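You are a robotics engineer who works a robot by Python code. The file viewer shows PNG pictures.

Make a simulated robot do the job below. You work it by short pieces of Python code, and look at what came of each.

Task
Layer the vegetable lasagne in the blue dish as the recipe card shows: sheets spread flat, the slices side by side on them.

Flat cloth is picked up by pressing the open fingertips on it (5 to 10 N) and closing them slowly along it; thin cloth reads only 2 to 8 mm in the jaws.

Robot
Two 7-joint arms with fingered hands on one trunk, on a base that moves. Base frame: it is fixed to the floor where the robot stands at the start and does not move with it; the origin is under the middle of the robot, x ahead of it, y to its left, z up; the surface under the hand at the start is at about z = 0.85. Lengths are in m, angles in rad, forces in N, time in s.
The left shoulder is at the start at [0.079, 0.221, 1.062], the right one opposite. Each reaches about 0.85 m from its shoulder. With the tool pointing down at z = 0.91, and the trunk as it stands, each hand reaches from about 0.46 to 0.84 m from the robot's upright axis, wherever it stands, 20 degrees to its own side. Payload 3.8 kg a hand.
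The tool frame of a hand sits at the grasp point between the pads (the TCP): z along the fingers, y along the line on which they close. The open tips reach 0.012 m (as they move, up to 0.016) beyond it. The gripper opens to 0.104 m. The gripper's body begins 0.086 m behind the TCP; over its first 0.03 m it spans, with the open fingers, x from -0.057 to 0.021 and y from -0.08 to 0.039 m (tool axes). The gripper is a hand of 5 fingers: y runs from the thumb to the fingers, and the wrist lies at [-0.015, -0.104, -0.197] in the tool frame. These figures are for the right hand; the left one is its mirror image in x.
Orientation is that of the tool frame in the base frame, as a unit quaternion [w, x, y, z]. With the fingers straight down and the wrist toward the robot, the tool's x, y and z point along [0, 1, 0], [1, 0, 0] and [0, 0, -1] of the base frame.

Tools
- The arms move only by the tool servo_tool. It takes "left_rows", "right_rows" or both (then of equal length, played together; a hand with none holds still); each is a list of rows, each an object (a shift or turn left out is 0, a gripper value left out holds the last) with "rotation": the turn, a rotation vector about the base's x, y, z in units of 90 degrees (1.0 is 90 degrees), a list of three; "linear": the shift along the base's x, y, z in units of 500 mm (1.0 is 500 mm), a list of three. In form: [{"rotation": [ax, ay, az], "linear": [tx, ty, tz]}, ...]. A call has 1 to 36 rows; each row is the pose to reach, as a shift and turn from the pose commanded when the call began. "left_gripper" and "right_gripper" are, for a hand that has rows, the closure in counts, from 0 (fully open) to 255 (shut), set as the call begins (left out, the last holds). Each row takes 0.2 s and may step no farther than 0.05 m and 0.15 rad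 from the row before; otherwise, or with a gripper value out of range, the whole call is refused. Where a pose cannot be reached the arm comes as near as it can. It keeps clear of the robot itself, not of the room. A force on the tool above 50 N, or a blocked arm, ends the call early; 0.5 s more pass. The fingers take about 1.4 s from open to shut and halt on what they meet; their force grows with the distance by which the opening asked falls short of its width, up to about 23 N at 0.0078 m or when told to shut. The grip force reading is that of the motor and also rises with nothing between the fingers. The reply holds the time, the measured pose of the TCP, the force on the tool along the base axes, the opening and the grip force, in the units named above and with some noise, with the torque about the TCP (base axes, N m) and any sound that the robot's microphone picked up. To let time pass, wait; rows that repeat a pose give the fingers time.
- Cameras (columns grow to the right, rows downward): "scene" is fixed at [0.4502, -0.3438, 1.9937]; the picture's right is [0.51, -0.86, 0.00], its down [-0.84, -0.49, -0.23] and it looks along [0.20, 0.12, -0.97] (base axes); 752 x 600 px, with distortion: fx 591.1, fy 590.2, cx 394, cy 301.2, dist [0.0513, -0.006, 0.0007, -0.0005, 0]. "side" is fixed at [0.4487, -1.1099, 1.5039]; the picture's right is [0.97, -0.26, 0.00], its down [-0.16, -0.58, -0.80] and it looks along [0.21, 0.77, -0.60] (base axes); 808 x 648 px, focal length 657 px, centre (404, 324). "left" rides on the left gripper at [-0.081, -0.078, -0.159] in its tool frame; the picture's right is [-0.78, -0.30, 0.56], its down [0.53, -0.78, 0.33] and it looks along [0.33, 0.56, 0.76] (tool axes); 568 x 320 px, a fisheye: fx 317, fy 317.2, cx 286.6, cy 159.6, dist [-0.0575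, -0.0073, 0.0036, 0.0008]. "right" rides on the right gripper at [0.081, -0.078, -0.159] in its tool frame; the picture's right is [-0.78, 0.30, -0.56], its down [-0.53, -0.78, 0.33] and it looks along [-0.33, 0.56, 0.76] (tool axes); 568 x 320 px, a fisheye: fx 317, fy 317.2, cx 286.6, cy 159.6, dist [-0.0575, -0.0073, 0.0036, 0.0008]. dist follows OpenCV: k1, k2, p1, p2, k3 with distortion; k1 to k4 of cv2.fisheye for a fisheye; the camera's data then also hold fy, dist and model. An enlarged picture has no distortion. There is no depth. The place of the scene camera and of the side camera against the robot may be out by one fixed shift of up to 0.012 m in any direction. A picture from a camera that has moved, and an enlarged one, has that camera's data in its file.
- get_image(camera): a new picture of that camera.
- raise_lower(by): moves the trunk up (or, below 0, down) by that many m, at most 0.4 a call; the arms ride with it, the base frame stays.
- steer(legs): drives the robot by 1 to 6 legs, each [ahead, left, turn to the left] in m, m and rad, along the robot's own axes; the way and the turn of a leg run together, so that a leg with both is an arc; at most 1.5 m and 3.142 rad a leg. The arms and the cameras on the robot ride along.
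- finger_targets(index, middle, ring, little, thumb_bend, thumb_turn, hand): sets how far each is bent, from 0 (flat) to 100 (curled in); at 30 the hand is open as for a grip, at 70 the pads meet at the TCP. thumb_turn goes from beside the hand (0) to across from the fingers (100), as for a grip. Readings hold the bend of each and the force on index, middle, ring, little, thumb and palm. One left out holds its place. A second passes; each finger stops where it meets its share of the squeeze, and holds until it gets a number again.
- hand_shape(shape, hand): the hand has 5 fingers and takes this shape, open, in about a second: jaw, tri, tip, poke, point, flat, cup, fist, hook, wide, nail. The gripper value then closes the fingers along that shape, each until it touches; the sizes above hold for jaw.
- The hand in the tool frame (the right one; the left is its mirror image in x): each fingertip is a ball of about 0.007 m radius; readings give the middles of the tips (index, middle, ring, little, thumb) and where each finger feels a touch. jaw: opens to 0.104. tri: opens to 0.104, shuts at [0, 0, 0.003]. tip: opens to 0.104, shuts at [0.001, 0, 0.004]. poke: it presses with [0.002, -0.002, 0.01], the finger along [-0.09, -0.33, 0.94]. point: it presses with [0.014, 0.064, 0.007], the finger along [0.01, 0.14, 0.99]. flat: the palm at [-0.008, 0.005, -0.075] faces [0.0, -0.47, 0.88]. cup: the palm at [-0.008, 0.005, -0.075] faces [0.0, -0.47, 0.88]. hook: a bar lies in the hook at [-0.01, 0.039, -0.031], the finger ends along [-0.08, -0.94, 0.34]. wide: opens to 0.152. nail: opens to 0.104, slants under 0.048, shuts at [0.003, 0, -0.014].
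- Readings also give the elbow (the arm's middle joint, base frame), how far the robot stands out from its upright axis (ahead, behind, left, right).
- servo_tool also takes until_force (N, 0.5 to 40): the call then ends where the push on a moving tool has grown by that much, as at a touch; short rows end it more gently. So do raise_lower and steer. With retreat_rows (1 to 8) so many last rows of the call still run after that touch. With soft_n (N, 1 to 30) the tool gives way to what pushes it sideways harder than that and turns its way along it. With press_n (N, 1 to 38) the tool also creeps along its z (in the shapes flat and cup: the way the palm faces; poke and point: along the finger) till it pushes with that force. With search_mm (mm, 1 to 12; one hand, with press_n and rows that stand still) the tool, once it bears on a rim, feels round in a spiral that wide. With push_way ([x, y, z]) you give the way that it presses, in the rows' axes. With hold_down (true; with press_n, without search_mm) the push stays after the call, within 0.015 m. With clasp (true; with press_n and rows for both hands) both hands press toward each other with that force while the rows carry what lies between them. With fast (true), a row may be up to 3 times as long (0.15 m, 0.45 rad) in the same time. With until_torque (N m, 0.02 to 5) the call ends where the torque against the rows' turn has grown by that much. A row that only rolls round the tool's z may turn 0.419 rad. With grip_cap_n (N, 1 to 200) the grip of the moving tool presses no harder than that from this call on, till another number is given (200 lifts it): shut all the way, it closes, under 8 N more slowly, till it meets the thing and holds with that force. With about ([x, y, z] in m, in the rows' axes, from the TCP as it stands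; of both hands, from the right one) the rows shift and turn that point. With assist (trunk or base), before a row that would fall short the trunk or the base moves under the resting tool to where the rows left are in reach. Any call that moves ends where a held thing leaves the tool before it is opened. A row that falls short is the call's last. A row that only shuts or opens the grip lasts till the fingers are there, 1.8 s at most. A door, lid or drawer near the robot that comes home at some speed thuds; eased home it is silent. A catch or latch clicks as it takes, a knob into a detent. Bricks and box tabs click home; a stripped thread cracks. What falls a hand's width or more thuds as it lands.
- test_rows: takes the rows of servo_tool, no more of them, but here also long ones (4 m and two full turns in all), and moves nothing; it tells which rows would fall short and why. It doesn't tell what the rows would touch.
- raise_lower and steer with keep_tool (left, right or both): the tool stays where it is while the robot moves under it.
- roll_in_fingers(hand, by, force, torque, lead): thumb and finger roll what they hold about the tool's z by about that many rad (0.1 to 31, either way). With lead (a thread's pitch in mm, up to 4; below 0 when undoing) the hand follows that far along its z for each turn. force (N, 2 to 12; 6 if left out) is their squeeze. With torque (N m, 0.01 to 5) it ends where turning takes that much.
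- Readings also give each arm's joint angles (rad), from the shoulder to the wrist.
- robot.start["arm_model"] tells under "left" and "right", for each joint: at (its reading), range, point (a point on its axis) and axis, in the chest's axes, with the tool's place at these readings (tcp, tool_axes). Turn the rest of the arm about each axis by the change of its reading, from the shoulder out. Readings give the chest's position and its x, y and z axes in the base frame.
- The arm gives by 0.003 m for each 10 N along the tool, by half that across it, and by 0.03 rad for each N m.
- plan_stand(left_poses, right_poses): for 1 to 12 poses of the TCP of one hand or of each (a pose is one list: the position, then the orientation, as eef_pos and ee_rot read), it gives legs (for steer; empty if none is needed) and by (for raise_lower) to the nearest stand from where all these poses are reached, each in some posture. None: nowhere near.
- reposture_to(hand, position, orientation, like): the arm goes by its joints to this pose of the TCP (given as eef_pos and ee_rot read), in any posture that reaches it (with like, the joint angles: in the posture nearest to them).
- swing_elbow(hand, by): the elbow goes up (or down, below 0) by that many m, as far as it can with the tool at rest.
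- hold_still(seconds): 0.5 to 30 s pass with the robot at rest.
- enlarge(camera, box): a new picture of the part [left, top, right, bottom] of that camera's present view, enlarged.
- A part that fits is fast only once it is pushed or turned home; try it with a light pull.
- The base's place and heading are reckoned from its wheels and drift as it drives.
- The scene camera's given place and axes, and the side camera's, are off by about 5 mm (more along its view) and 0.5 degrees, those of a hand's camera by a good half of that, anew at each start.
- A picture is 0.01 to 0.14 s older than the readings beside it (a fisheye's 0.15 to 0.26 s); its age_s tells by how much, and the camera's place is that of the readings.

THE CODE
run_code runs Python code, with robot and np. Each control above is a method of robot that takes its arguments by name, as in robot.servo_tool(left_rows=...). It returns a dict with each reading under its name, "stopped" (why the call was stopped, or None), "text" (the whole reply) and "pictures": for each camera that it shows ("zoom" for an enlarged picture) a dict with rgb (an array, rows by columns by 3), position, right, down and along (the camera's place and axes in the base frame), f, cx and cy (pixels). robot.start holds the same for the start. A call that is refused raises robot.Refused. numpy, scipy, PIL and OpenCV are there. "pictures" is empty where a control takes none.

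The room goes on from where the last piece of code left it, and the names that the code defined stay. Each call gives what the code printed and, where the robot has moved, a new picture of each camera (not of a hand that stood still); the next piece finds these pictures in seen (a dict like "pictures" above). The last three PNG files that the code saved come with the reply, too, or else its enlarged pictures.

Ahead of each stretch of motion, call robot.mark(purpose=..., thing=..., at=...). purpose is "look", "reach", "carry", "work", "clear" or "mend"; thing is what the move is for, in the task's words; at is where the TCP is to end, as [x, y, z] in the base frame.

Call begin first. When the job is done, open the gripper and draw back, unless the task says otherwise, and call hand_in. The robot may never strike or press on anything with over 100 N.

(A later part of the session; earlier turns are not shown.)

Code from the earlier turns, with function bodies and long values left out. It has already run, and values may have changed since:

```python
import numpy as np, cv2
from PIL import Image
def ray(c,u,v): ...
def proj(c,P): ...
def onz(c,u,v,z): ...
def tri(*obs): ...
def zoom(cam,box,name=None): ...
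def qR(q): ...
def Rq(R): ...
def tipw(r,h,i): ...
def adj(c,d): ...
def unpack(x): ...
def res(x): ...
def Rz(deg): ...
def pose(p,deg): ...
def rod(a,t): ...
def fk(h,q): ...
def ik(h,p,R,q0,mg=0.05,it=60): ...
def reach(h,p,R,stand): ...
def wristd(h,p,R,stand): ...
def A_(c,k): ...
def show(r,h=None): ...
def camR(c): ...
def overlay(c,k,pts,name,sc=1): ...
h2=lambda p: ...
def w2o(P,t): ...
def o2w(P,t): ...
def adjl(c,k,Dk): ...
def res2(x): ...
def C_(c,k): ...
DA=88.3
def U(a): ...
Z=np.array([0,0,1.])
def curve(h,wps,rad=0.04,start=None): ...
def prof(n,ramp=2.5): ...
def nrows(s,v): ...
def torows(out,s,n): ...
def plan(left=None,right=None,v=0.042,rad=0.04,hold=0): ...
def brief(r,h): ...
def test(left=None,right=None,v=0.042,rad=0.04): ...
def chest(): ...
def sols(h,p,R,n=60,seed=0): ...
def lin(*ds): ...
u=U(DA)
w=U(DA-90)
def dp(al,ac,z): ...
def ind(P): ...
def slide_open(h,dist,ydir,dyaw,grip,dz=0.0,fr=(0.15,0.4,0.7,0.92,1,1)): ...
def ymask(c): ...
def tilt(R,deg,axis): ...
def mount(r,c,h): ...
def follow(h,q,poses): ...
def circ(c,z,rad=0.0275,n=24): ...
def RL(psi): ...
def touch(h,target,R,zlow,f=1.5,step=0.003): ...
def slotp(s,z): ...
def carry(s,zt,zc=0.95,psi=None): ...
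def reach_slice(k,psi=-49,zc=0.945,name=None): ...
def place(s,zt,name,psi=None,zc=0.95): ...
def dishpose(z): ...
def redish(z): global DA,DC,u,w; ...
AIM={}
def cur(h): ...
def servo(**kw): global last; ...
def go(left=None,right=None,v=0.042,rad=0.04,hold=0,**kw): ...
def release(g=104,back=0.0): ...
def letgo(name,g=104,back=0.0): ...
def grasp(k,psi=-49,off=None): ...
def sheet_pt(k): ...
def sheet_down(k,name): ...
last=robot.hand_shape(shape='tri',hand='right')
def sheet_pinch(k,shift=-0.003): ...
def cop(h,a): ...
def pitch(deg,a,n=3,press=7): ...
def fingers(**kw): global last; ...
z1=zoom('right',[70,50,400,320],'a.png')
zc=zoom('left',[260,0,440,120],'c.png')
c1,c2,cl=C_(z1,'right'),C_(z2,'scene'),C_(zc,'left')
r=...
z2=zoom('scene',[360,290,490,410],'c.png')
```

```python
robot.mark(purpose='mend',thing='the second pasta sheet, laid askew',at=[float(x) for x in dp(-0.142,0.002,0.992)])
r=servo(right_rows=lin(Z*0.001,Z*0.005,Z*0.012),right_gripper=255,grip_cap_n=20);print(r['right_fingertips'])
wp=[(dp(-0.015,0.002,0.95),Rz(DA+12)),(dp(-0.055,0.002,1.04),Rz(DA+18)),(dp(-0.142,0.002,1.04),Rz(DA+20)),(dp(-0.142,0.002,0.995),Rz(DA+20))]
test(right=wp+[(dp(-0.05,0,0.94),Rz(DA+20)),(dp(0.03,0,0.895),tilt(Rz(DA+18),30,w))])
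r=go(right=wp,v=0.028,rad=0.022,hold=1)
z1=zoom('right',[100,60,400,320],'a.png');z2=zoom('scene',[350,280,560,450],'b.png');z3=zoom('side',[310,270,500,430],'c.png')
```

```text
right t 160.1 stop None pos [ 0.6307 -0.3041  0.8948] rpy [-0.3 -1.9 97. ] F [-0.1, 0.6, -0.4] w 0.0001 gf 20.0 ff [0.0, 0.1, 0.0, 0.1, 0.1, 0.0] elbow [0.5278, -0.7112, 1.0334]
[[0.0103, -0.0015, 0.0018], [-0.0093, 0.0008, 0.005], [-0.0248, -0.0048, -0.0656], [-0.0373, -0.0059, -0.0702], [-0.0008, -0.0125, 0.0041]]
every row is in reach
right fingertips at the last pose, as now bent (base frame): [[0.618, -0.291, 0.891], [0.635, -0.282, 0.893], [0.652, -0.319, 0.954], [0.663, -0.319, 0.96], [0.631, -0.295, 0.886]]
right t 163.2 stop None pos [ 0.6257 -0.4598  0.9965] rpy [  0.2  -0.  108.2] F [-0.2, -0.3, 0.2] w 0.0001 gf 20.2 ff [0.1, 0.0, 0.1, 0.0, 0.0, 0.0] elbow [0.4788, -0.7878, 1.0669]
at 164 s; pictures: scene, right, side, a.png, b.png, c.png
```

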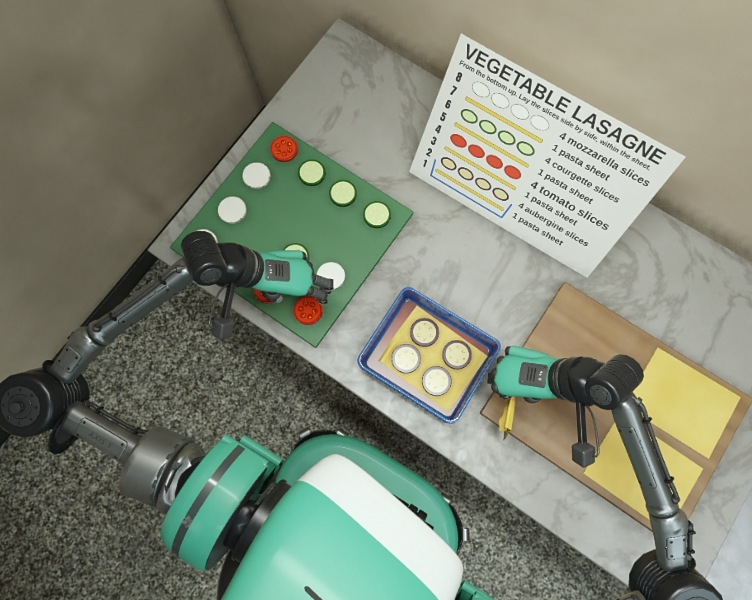

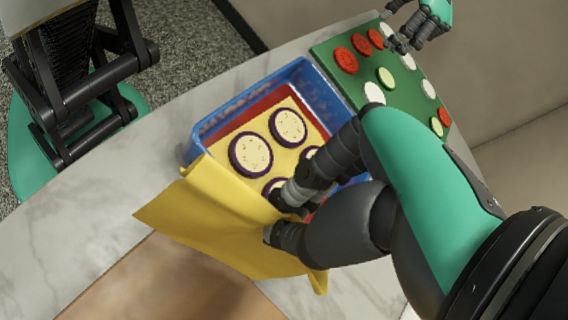

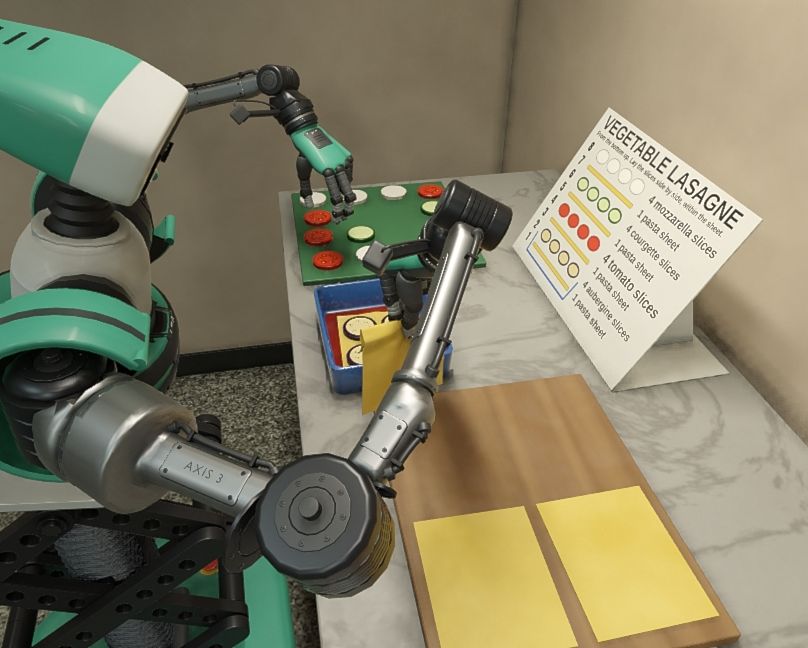

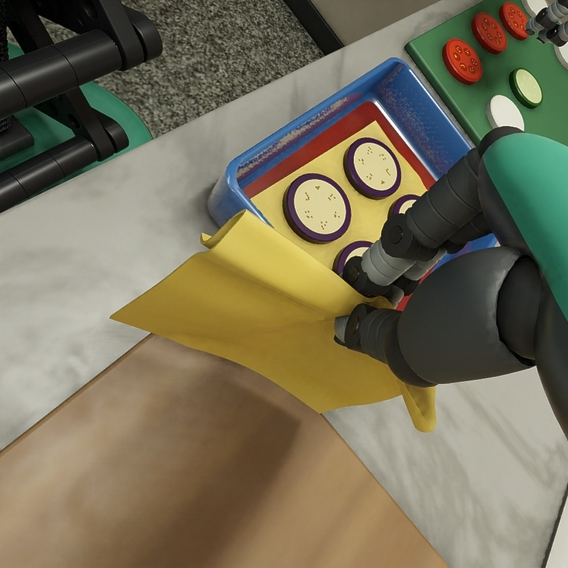

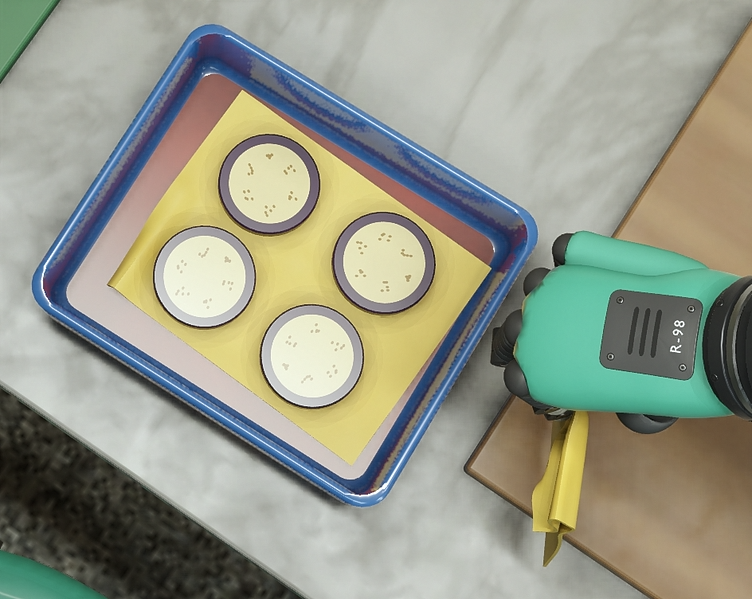

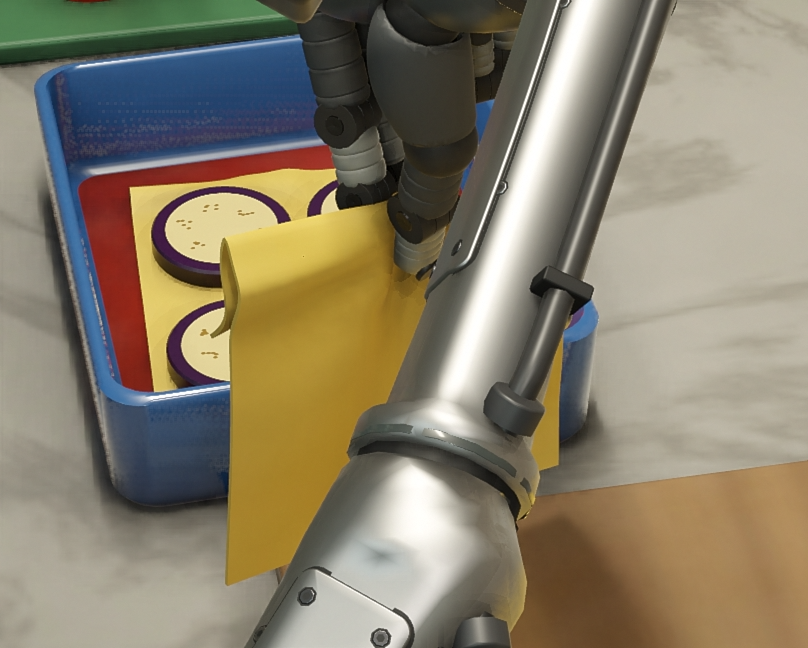

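```python
c1,c2,c3=C_(z1,'right'),C_(z2,'scene'),C_(z3,'side')
for nm,ob in dict(nb=[(c1,109,318),(c2,544,565),(c3,226,585)],fb=[(c1,319,413),(c3,559,465)],nt=[(c1,246,209),(c2,570,529),(c3,224,238)],short=[(c1,202,234),(c2,533,531),(c3,210,337)]).items():
    P,e=tri(*ob);print(nm,ind(P),e)
print(ind(cur('right')[0]))
print('slices',[ind(onz(c2,*p,0.868)) for p in[(269,183),(204,275),(312,355),(384,262)]])
```

```text
nb [-0.1925 -0.0625  0.8987] [0.004, 0.0023, 0.0021]
fb [-0.1477  0.0593  0.8874] [0.0003, 0.0003]
nt [-0.1728 -0.0559  1.0248] [0.0024, 0.0013, 0.0014]
short [-0.1667 -0.0607  0.9805] [0.0013, 0.0006, 0.0008]
[-0.142  0.002  0.995]
slices [array([0.0317, 0.0358, 0.868 ]), array([ 0.0352, -0.0257,  0.868 ]), array([-0.0363, -0.0316,  0.868 ]), array([-0.0434,  0.0318,  0.868 ])]
at 164 s; pictures: none, as the robot has not moved
```

```python
robot.mark(purpose='carry',thing='the second pasta sheet',at=[float(x) for x in dp(0.016,0.002,0.888)])
def RR(yaw,pit): return tilt(Rz(DA+yaw),pit,w)
wp=[(dp(-0.132,0.002,0.982),RR(2,0)),(dp(-0.095,0.002,0.962),RR(1,0)),(dp(-0.048,0.002,0.936),RR(1,6)),(dp(-0.010,0.002,0.912),RR(1,16)),(dp(0.012,0.002,0.897),RR(1,24))]
r=go(right=wp,v=0.02,rad=0.018)
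z1=zoom('right',[70,50,400,320],'a.png');z2=zoom('scene',[340,270,520,440],'b.png');zc=zoom('left',[260,0,440,120],'c.png')
```

```text
right t 168.0 stop None pos [ 0.6287 -0.3068  0.8978] rpy [ -0.2 -23.8  89.5] F [0.3, 0.3, 0.4] w 0.0001 gf 20.1 ff [0.0, 0.0, 0.1, 0.0, 0.0, 0.0] elbow [0.4815, -0.7654, 0.9824]
at 168 s; pictures: scene, right, side, a.png, b.png, c.png
```

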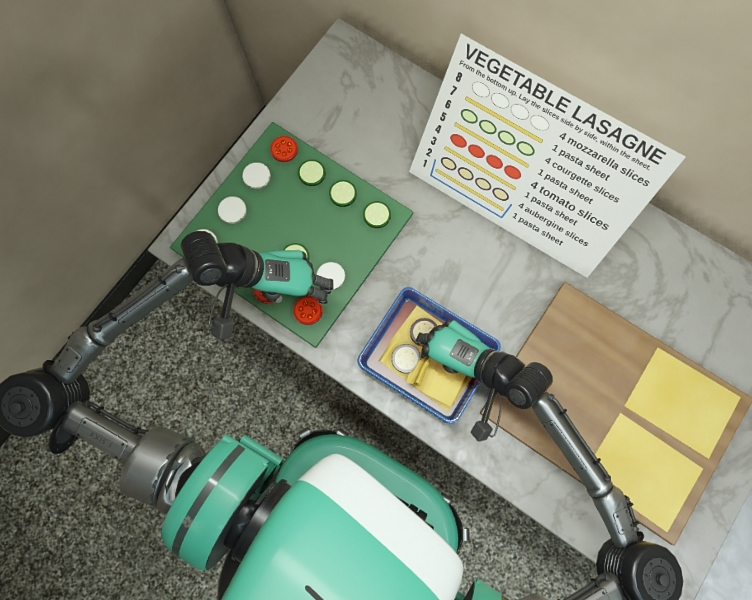

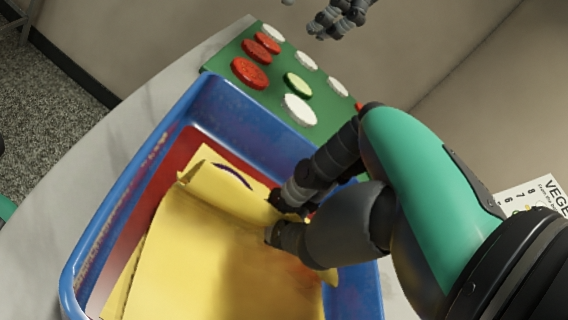

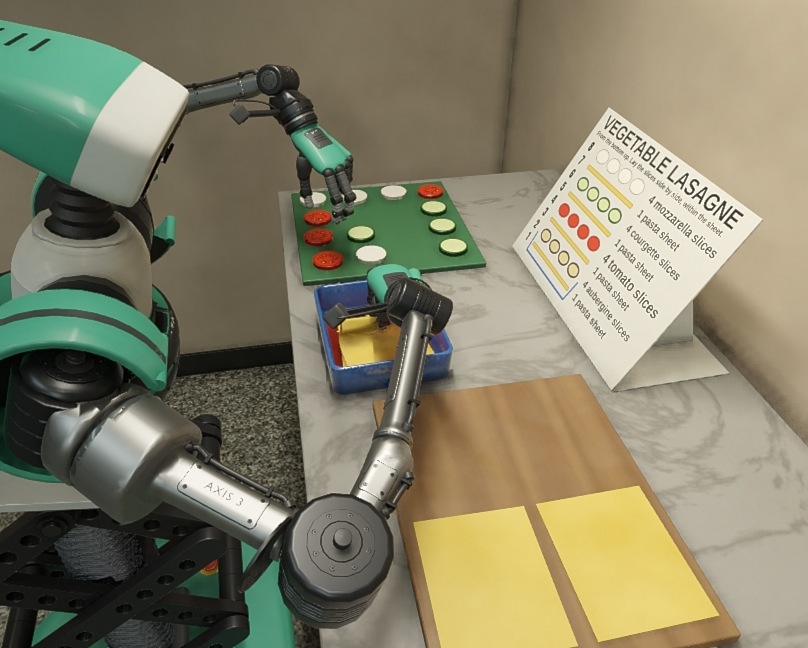

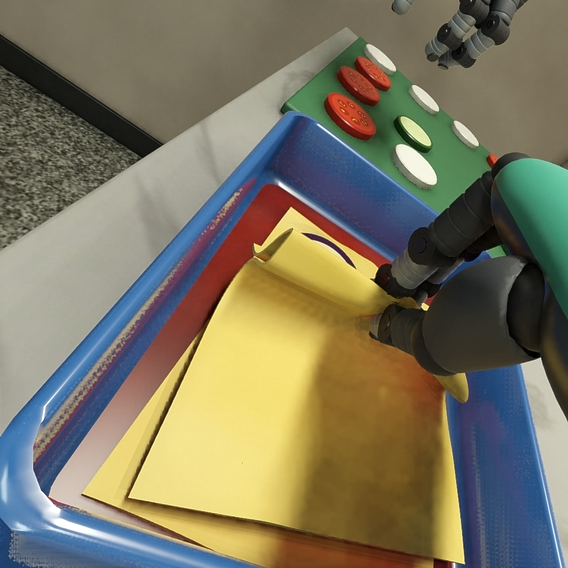

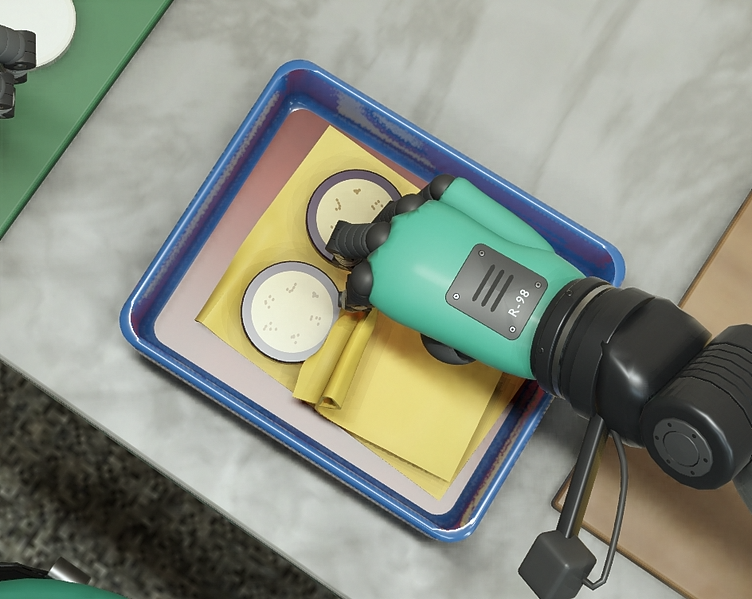

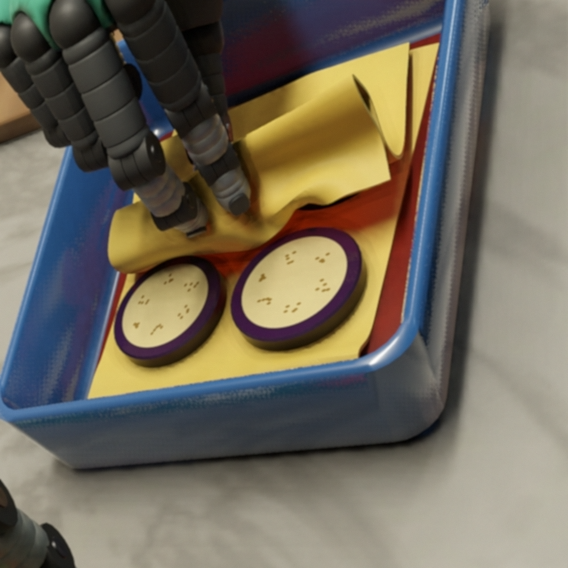

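```python
c1,c2,cl=C_(z1,'right'),C_(z2,'scene'),C_(zc,'left')
print('near right',ind(tri((c1,126,498),(c2,449,482),(cl,409,43))[0]),'far right',ind(onz(c1,465,563,0.867)))
print('short corner',ind(tri((cl,390,179),(c2,293,396),(c1,254,244))[0]))
print('near top',ind(tri((cl,353,75),(c2,338,408),(c1,291,229))[0]))
print([ind(tipw(last,'right',i)) for i in(0,1,4)])
zb=zoom('left',[280,10,400,90],'a.png');z3=zoom('side',[320,285,460,380],'b.png')
```

```text
near right [-0.0832 -0.0595  0.8656] far right [-0.0683  0.0736  0.867 ]
short corner [ 0.0098 -0.0667  0.8846]
near top [-0.0116 -0.0613  0.9178]
[array([ 0.0109, -0.0084,  0.8955]), array([0.0145, 0.0111, 0.8936]), array([0.0031, 0.0032, 0.8891])]
at 168 s; pictures: a.png, b.png
```

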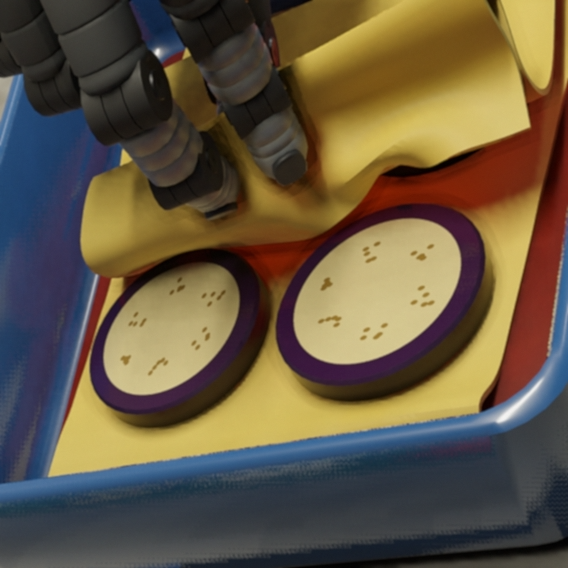

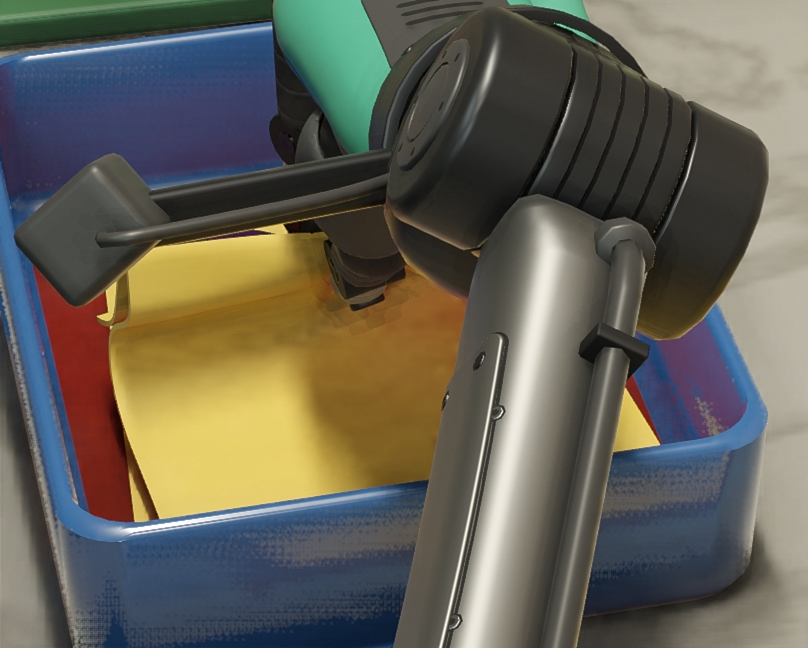

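```python
wp=[(dp(0.013,0.001,0.886),RR(-2,26)),(dp(0.004,0.001,0.882),RR(-4,16)),(dp(0.001,0.001,0.8795),RR(-4,0))]
r=go(right=wp,v=0.02,rad=0.006,hold=1)
print([ind(tipw(last,'right',i)) for i in(0,1,4)])
z1=zoom('right',[70,50,400,320],'a.png');z2=zoom('scene',[340,270,520,440],'b.png');zc=zoom('left',[270,0,420,105],'c.png')
```

```text
right t 170.5 stop None pos [ 0.6276 -0.3164  0.8794] rpy [ 0.1  0.2 84.4] F [0.5, 0.5, 1.3] w 0.0001 gf 19.4 ff [0.0, 0.1, 0.1, 0.1, 0.0, 0.0] elbow [0.5216, -0.7291, 1.0331]
[array([-0.0005, -0.0091,  0.8778]), array([0.0021, 0.0103, 0.8744]), array([-0.0094,  0.0013,  0.8749])]
at 171 s; pictures: scene, right, side, a.png, b.png, c.png
```

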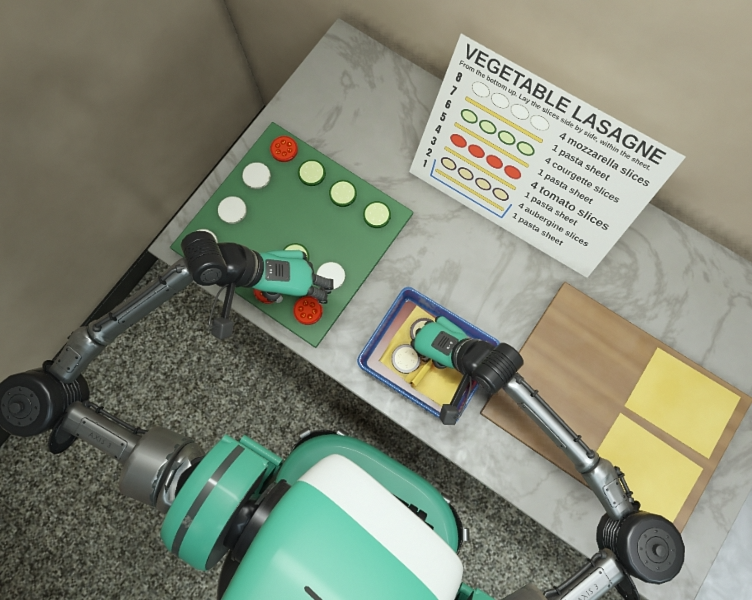

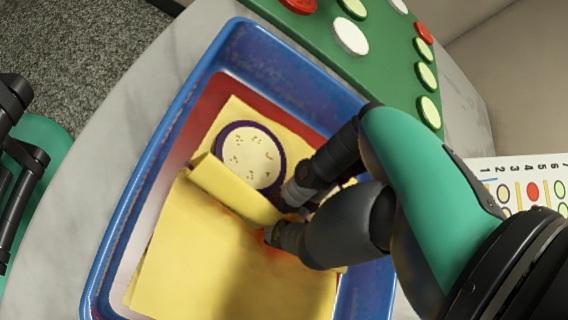

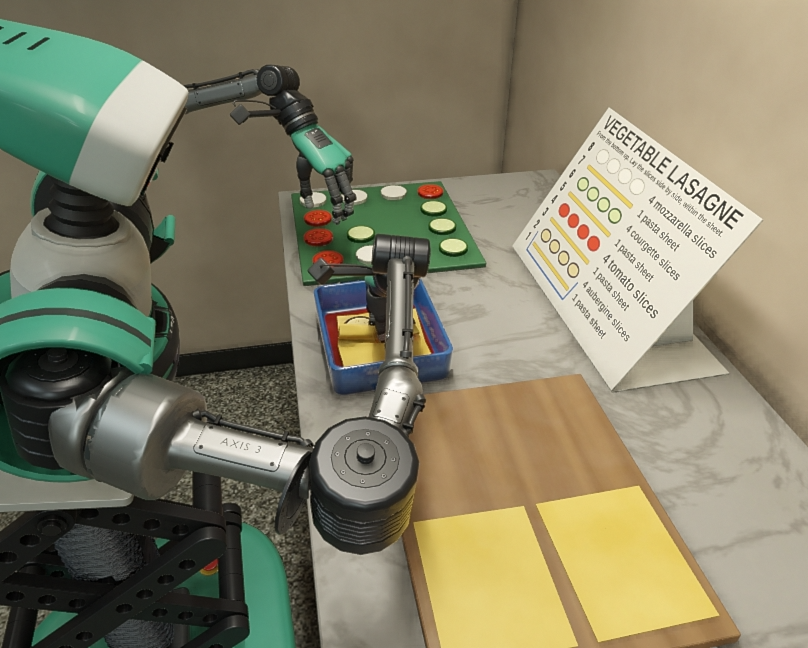

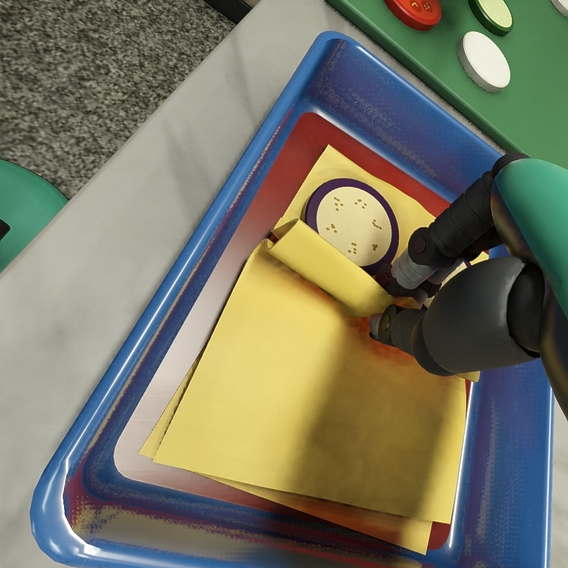

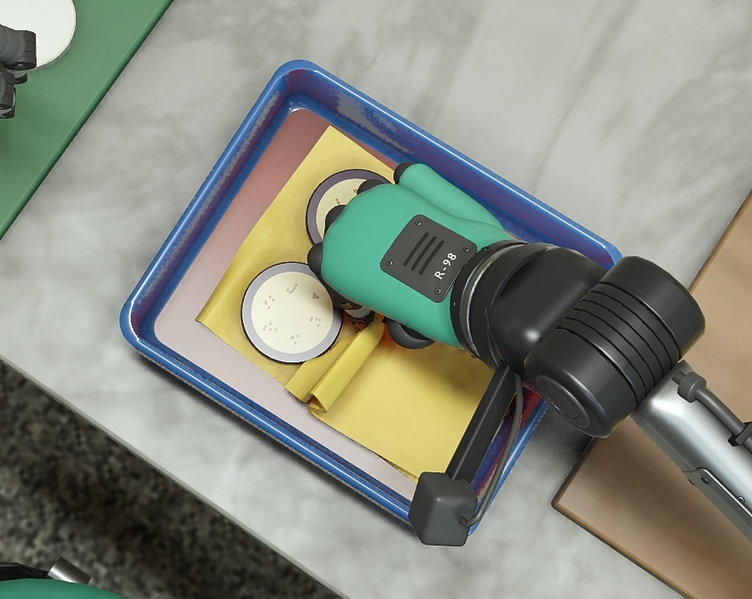

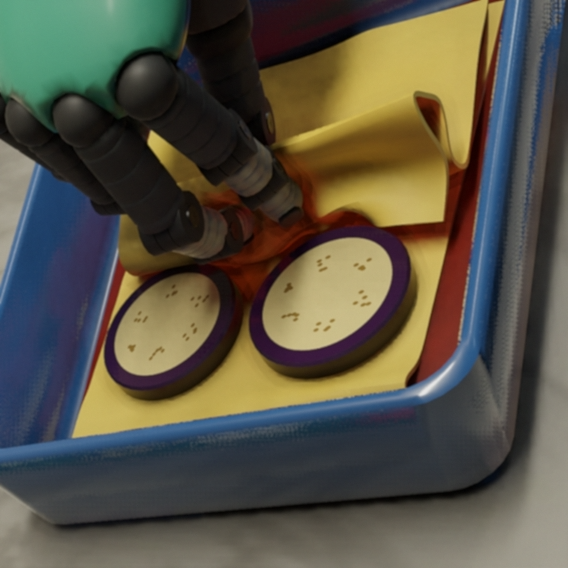

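```python
robot.mark(purpose='mend',thing='the short end of the second pasta sheet, caught behind the slices',at=[float(x) for x in dp(0.016,0.001,0.880)])
wp=[(dp(0.002,0.001,0.894),RR(-4,14)),(dp(0.028,0.001,0.896),RR(-4,24)),(dp(0.024,0.001,0.884),RR(-4,22)),(dp(0.016,0.001,0.8805),RR(-4,4))]
r=go(right=wp,v=0.026,rad=0.008,hold=1)
print([ind(tipw(last,'right',i)) for i in(0,1,4)])
z1=zoom('right',[70,50,400,320],'a.png');z2=zoom('scene',[340,270,520,440],'b.png');zc=zoom('left',[270,0,420,105],'c.png')
```

```text
right t 173.3 stop None pos [ 0.6294 -0.302   0.8817] rpy [ 0.4 -4.  84.5] F [-0.1, -0.9, -0.3] w 0.0001 gf 19.7 ff [0.1, 0.0, 0.1, 0.1, 0.0, 0.1] elbow [0.52, -0.727, 1.0238]
[array([ 0.0151, -0.0074,  0.8799]), array([0.0169, 0.0117, 0.8767]), array([0.0054, 0.0028, 0.8764])]
at 173 s; pictures: scene, right, side, a.png, b.png, c.png
```

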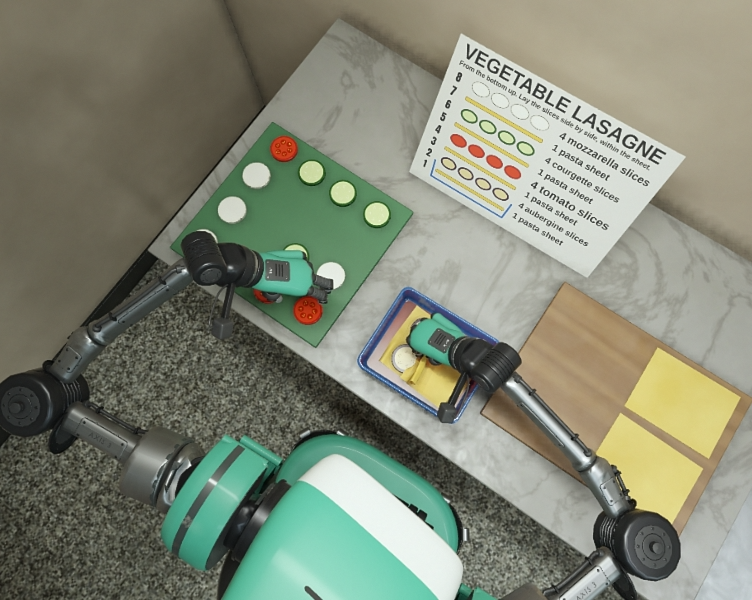

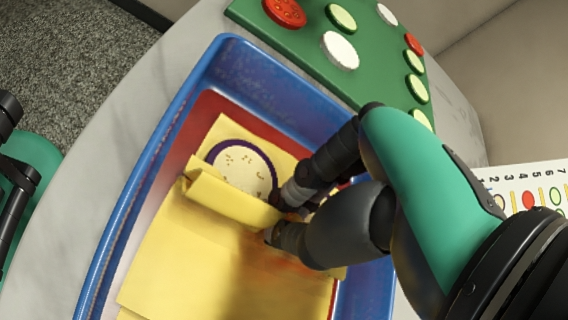

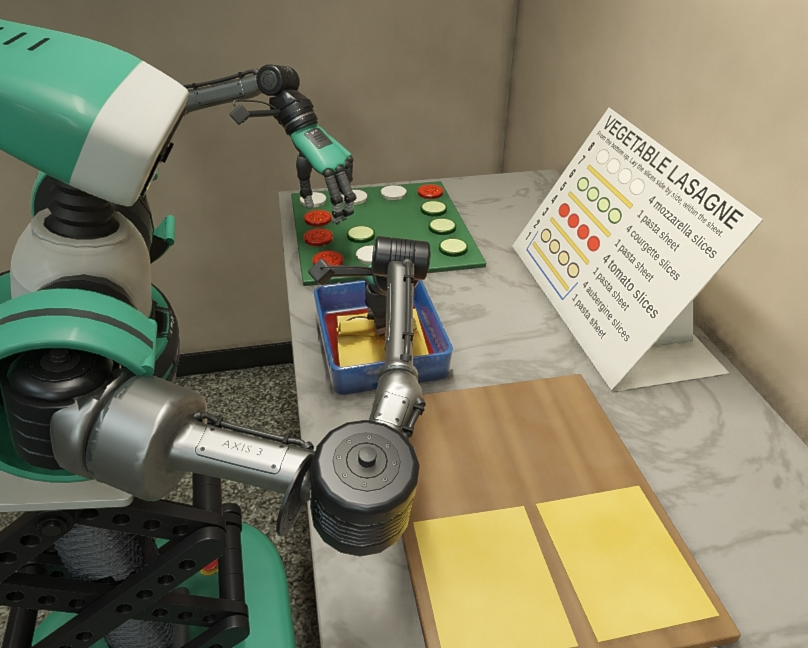

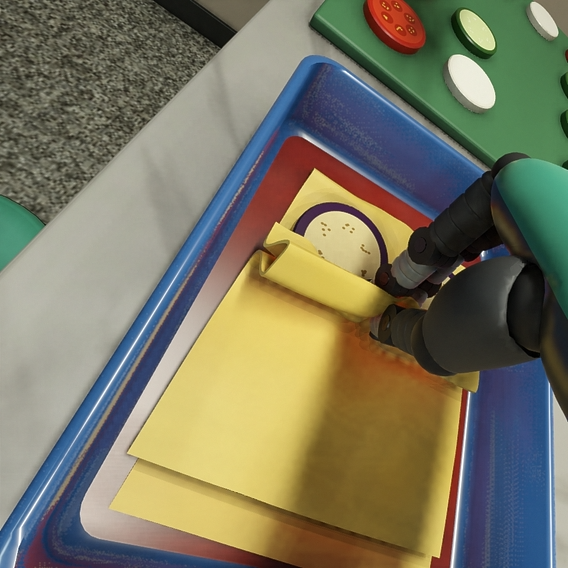

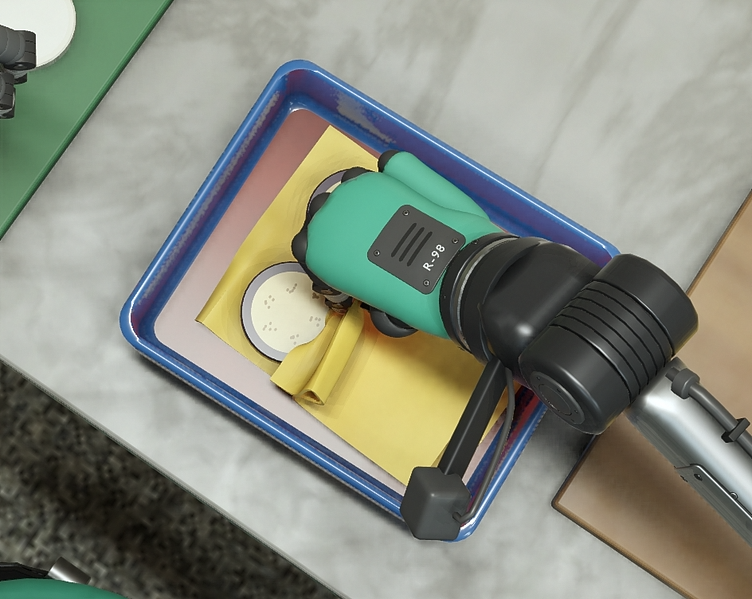

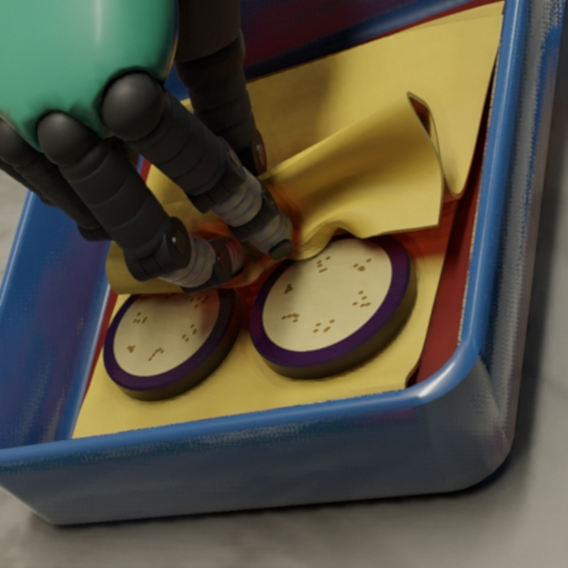

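```python
robot.mark(purpose='work',thing='spreading the second pasta sheet flat',at=[float(x) for x in dp(0.015,0.001,0.879)])
r=go(right=[(dp(0.015,0.001,0.8785),RR(-3,0))],v=0.02);AIM.pop('right',None)
r=fingers(index=46,middle=46,thumb_bend=45)
print([ind(tipw(last,'right',i)) for i in(0,1,4)])
z1=zoom('right',[70,50,400,320],'a.png');z2=zoom('scene',[340,270,520,440],'b.png');zc=zoom('left',[270,0,420,105],'c.png')
```

```text
right t 174.2 stop None pos [ 0.6266 -0.3021  0.8794] rpy [ 0.3  0.2 85.4] F [-0.6, -0.1, 2.5] w 0.0001 gf 19.7 ff [0.1, 0.1, 0.0, 0.0, 0.0, 0.0] elbow [0.5252, -0.7144, 1.0335]
right t 175.6 stop None pos [ 0.6262 -0.3023  0.8799] rpy [ 0.3  0.2 85.5] F [0.0, -0.7, 3.2] w 0.0382 gf 1.7 ff [2.8, 0.1, 0.0, 0.0, 0.1, 0.0] elbow [0.5252, -0.7144, 1.0335]
[[0.0067, 0.0124, 0.0061], [-0.0118, 0.0222, 0.0047], [-0.0248, -0.0048, -0.0656], [-0.0373, -0.0059, -0.0702], [-0.0057, -0.0401, 0.0016]] [0.0, 0.03, -0.01] [64.0, 59.0, 100.0, 100.0, 51.0, 100.0]
[array([ 0.0288, -0.0068,  0.8738]), array([0.0376, 0.0122, 0.875 ]), array([-0.0243,  0.0027,  0.8784])]
at 177 s; pictures: scene, right, side, a.png, b.png, c.png
```

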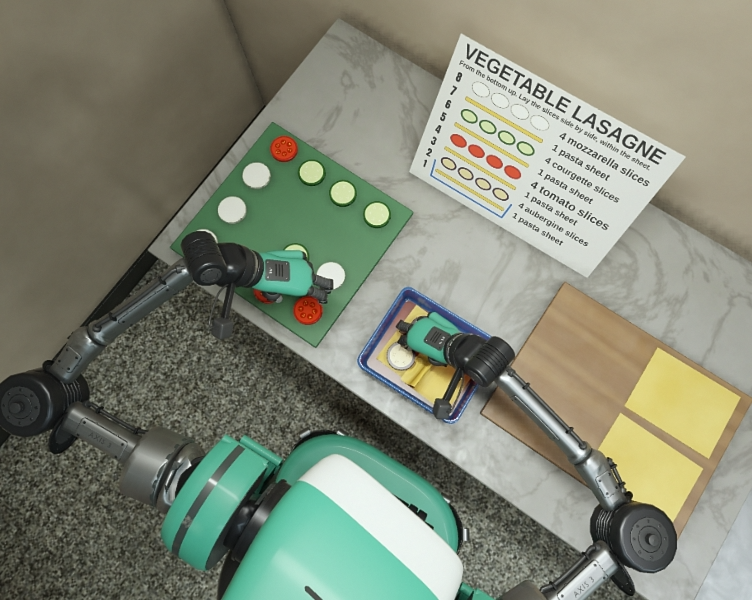

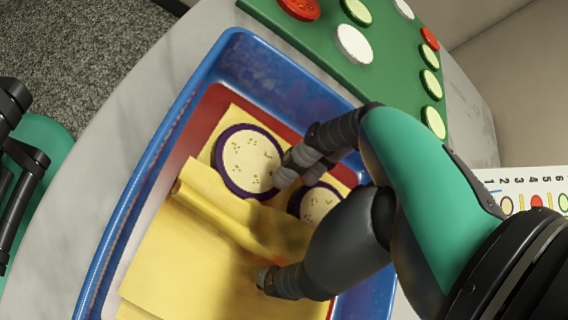

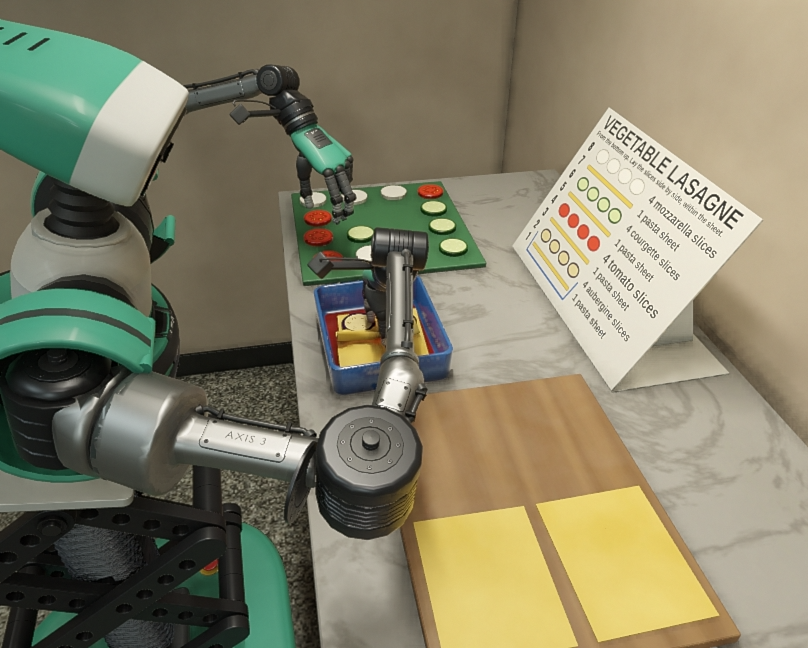

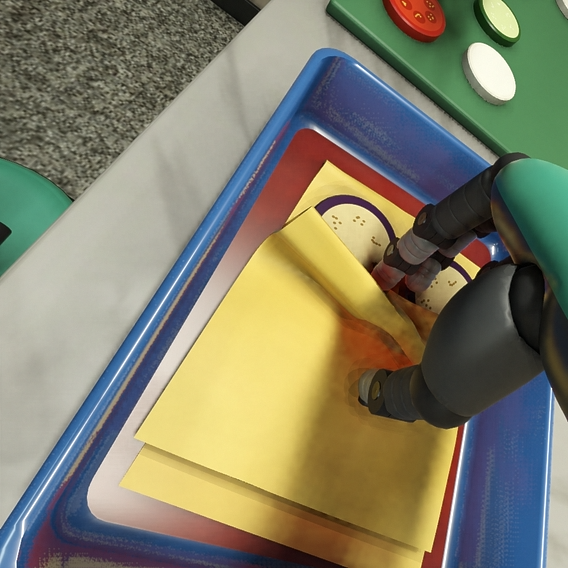

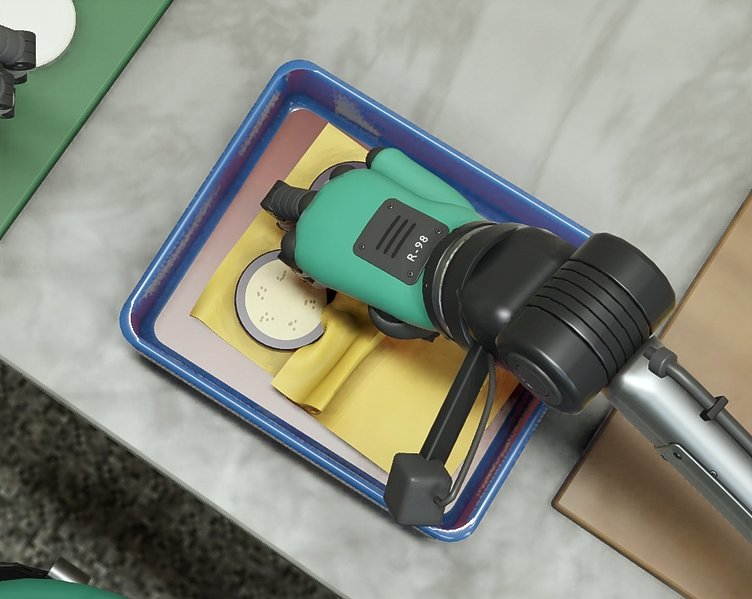

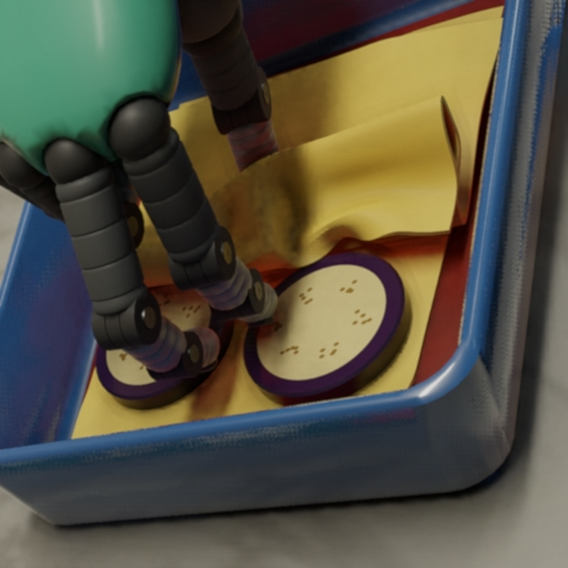

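```python
z1=zoom('right',[100,70,400,320],'a.png');z2=zoom('scene',[360,290,490,410],'b.png');zc=zoom('left',[270,0,420,105],'c.png')
```

```text
at 178 s; pictures: a.png, b.png, c.png
```

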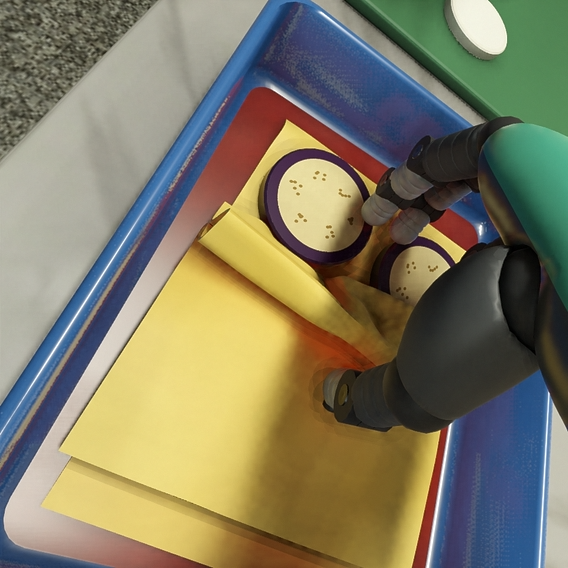

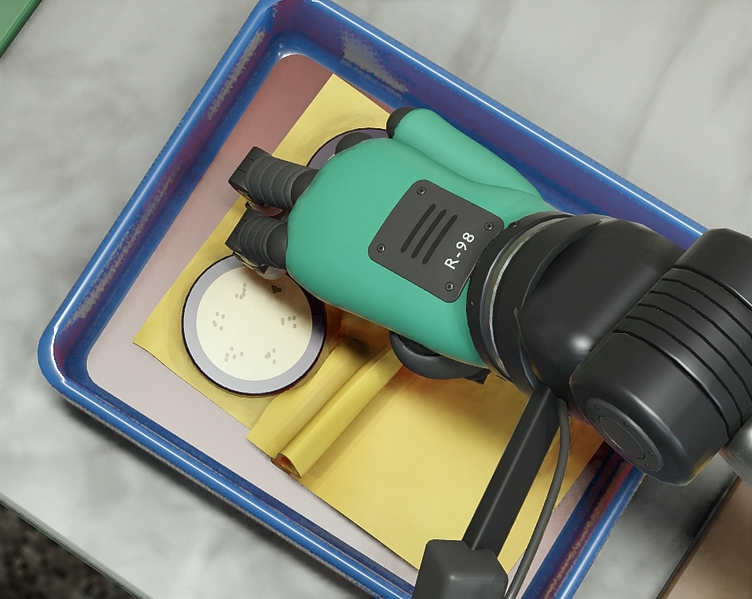

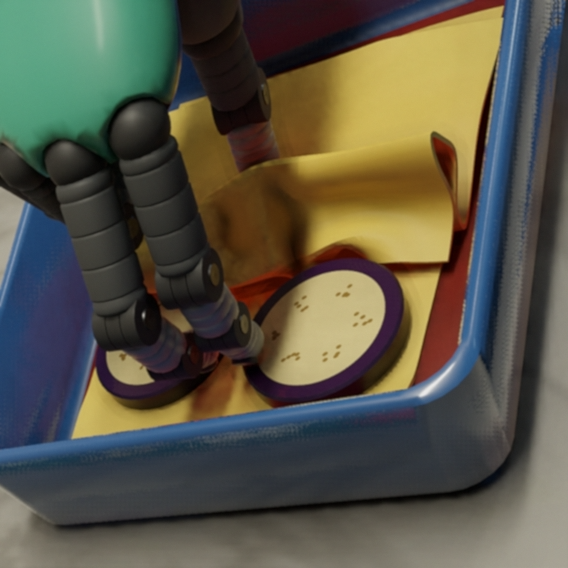

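```python
c1,c2,cl=C_(z1,'right'),C_(z2,'scene'),C_(zc,'left')
print('near top',ind(tri((c1,199,238),(cl,433,133),(c2,296,477))[0]))
print('short corner',ind(tri((c1,227,202),(cl,450,262),(c2,247,437))[0]))
# the crest: left-camera rays against the right camera's crest line
crest=[(199,238),(260,283),(330,335),(375,368)]
for p in [(380,148),(320,155),(270,163),(235,178)]:
    best=min(((tri((cl,*p),(c1,*(np.array(crest[i])*(1-t)+np.array(crest[i+1])*t))),) for i in range(3) for t in np.linspace(0,1,15)),key=lambda x:x[0][1][0])
    print(p,ind(best[0][0]),best[0][1])
zb1=zoom('side',[520,355,640,450],'a.png');zb2=zoom('scene',[490,260,610,370],'b.png');zb3=zoom('side',[640,570,760,648],'c.png')
```

```text
near top [ 0.0015 -0.0676  0.891 ]
short corner [ 0.0278 -0.0643  0.8648]
(380, 148) [-0.0022 -0.048   0.8884] [0.0, 0.0]
(320, 155) [-0.0064 -0.0275  0.889 ] [0.0001, 0.0001]
(270, 163) [-0.0096 -0.0094  0.8891] [0.0003, 0.0003]
(235, 178) [-0.0113  0.006   0.886 ] [0.0001, 0.0001]
at 178 s; pictures: a.png, b.png, c.png
```

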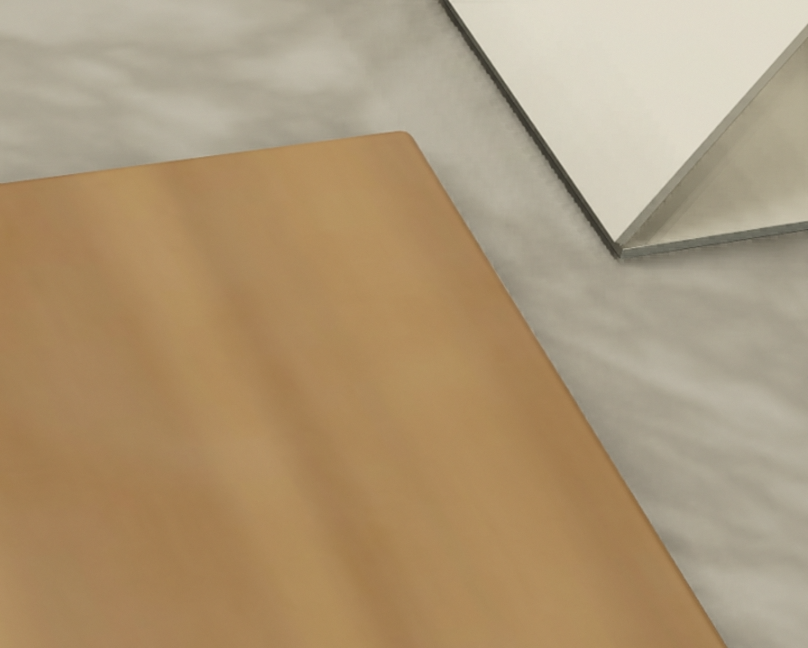

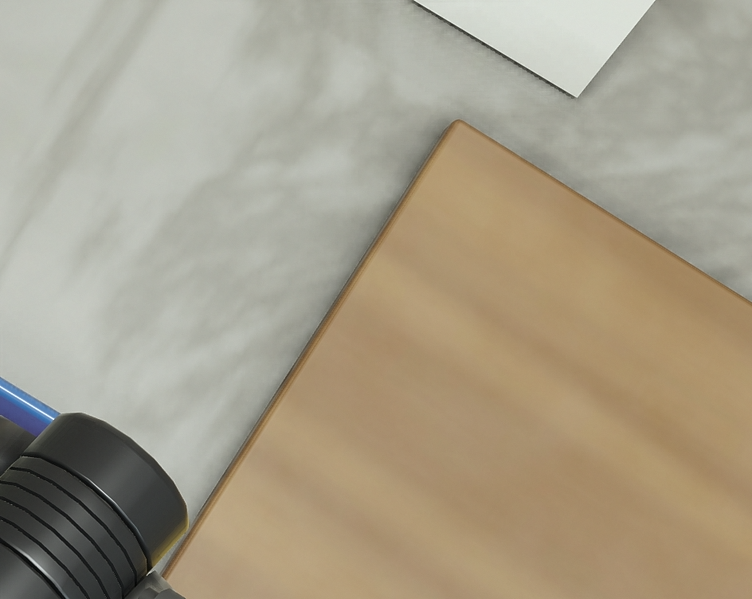

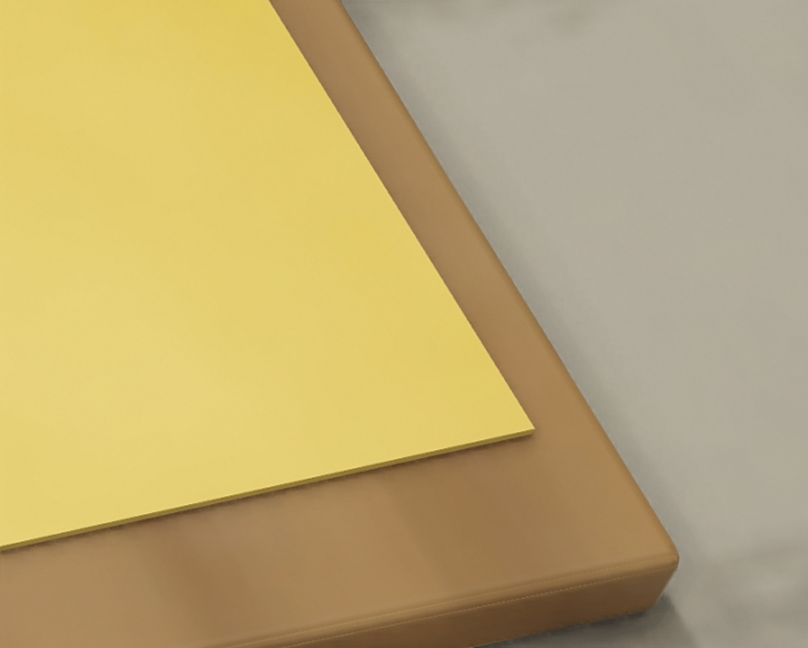

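```python
zl=zoom('left',[250,0,440,125],'a.png')
zs=zoom('scene',[340,270,520,440],'b.png')
zr=robot.get_image(camera='right')['pictures']['right'];Image.fromarray(zr['rgb']).resize((1136,640)).save('c.png')
```

```text
at 178 s; pictures: a.png, b.png, c.png
```

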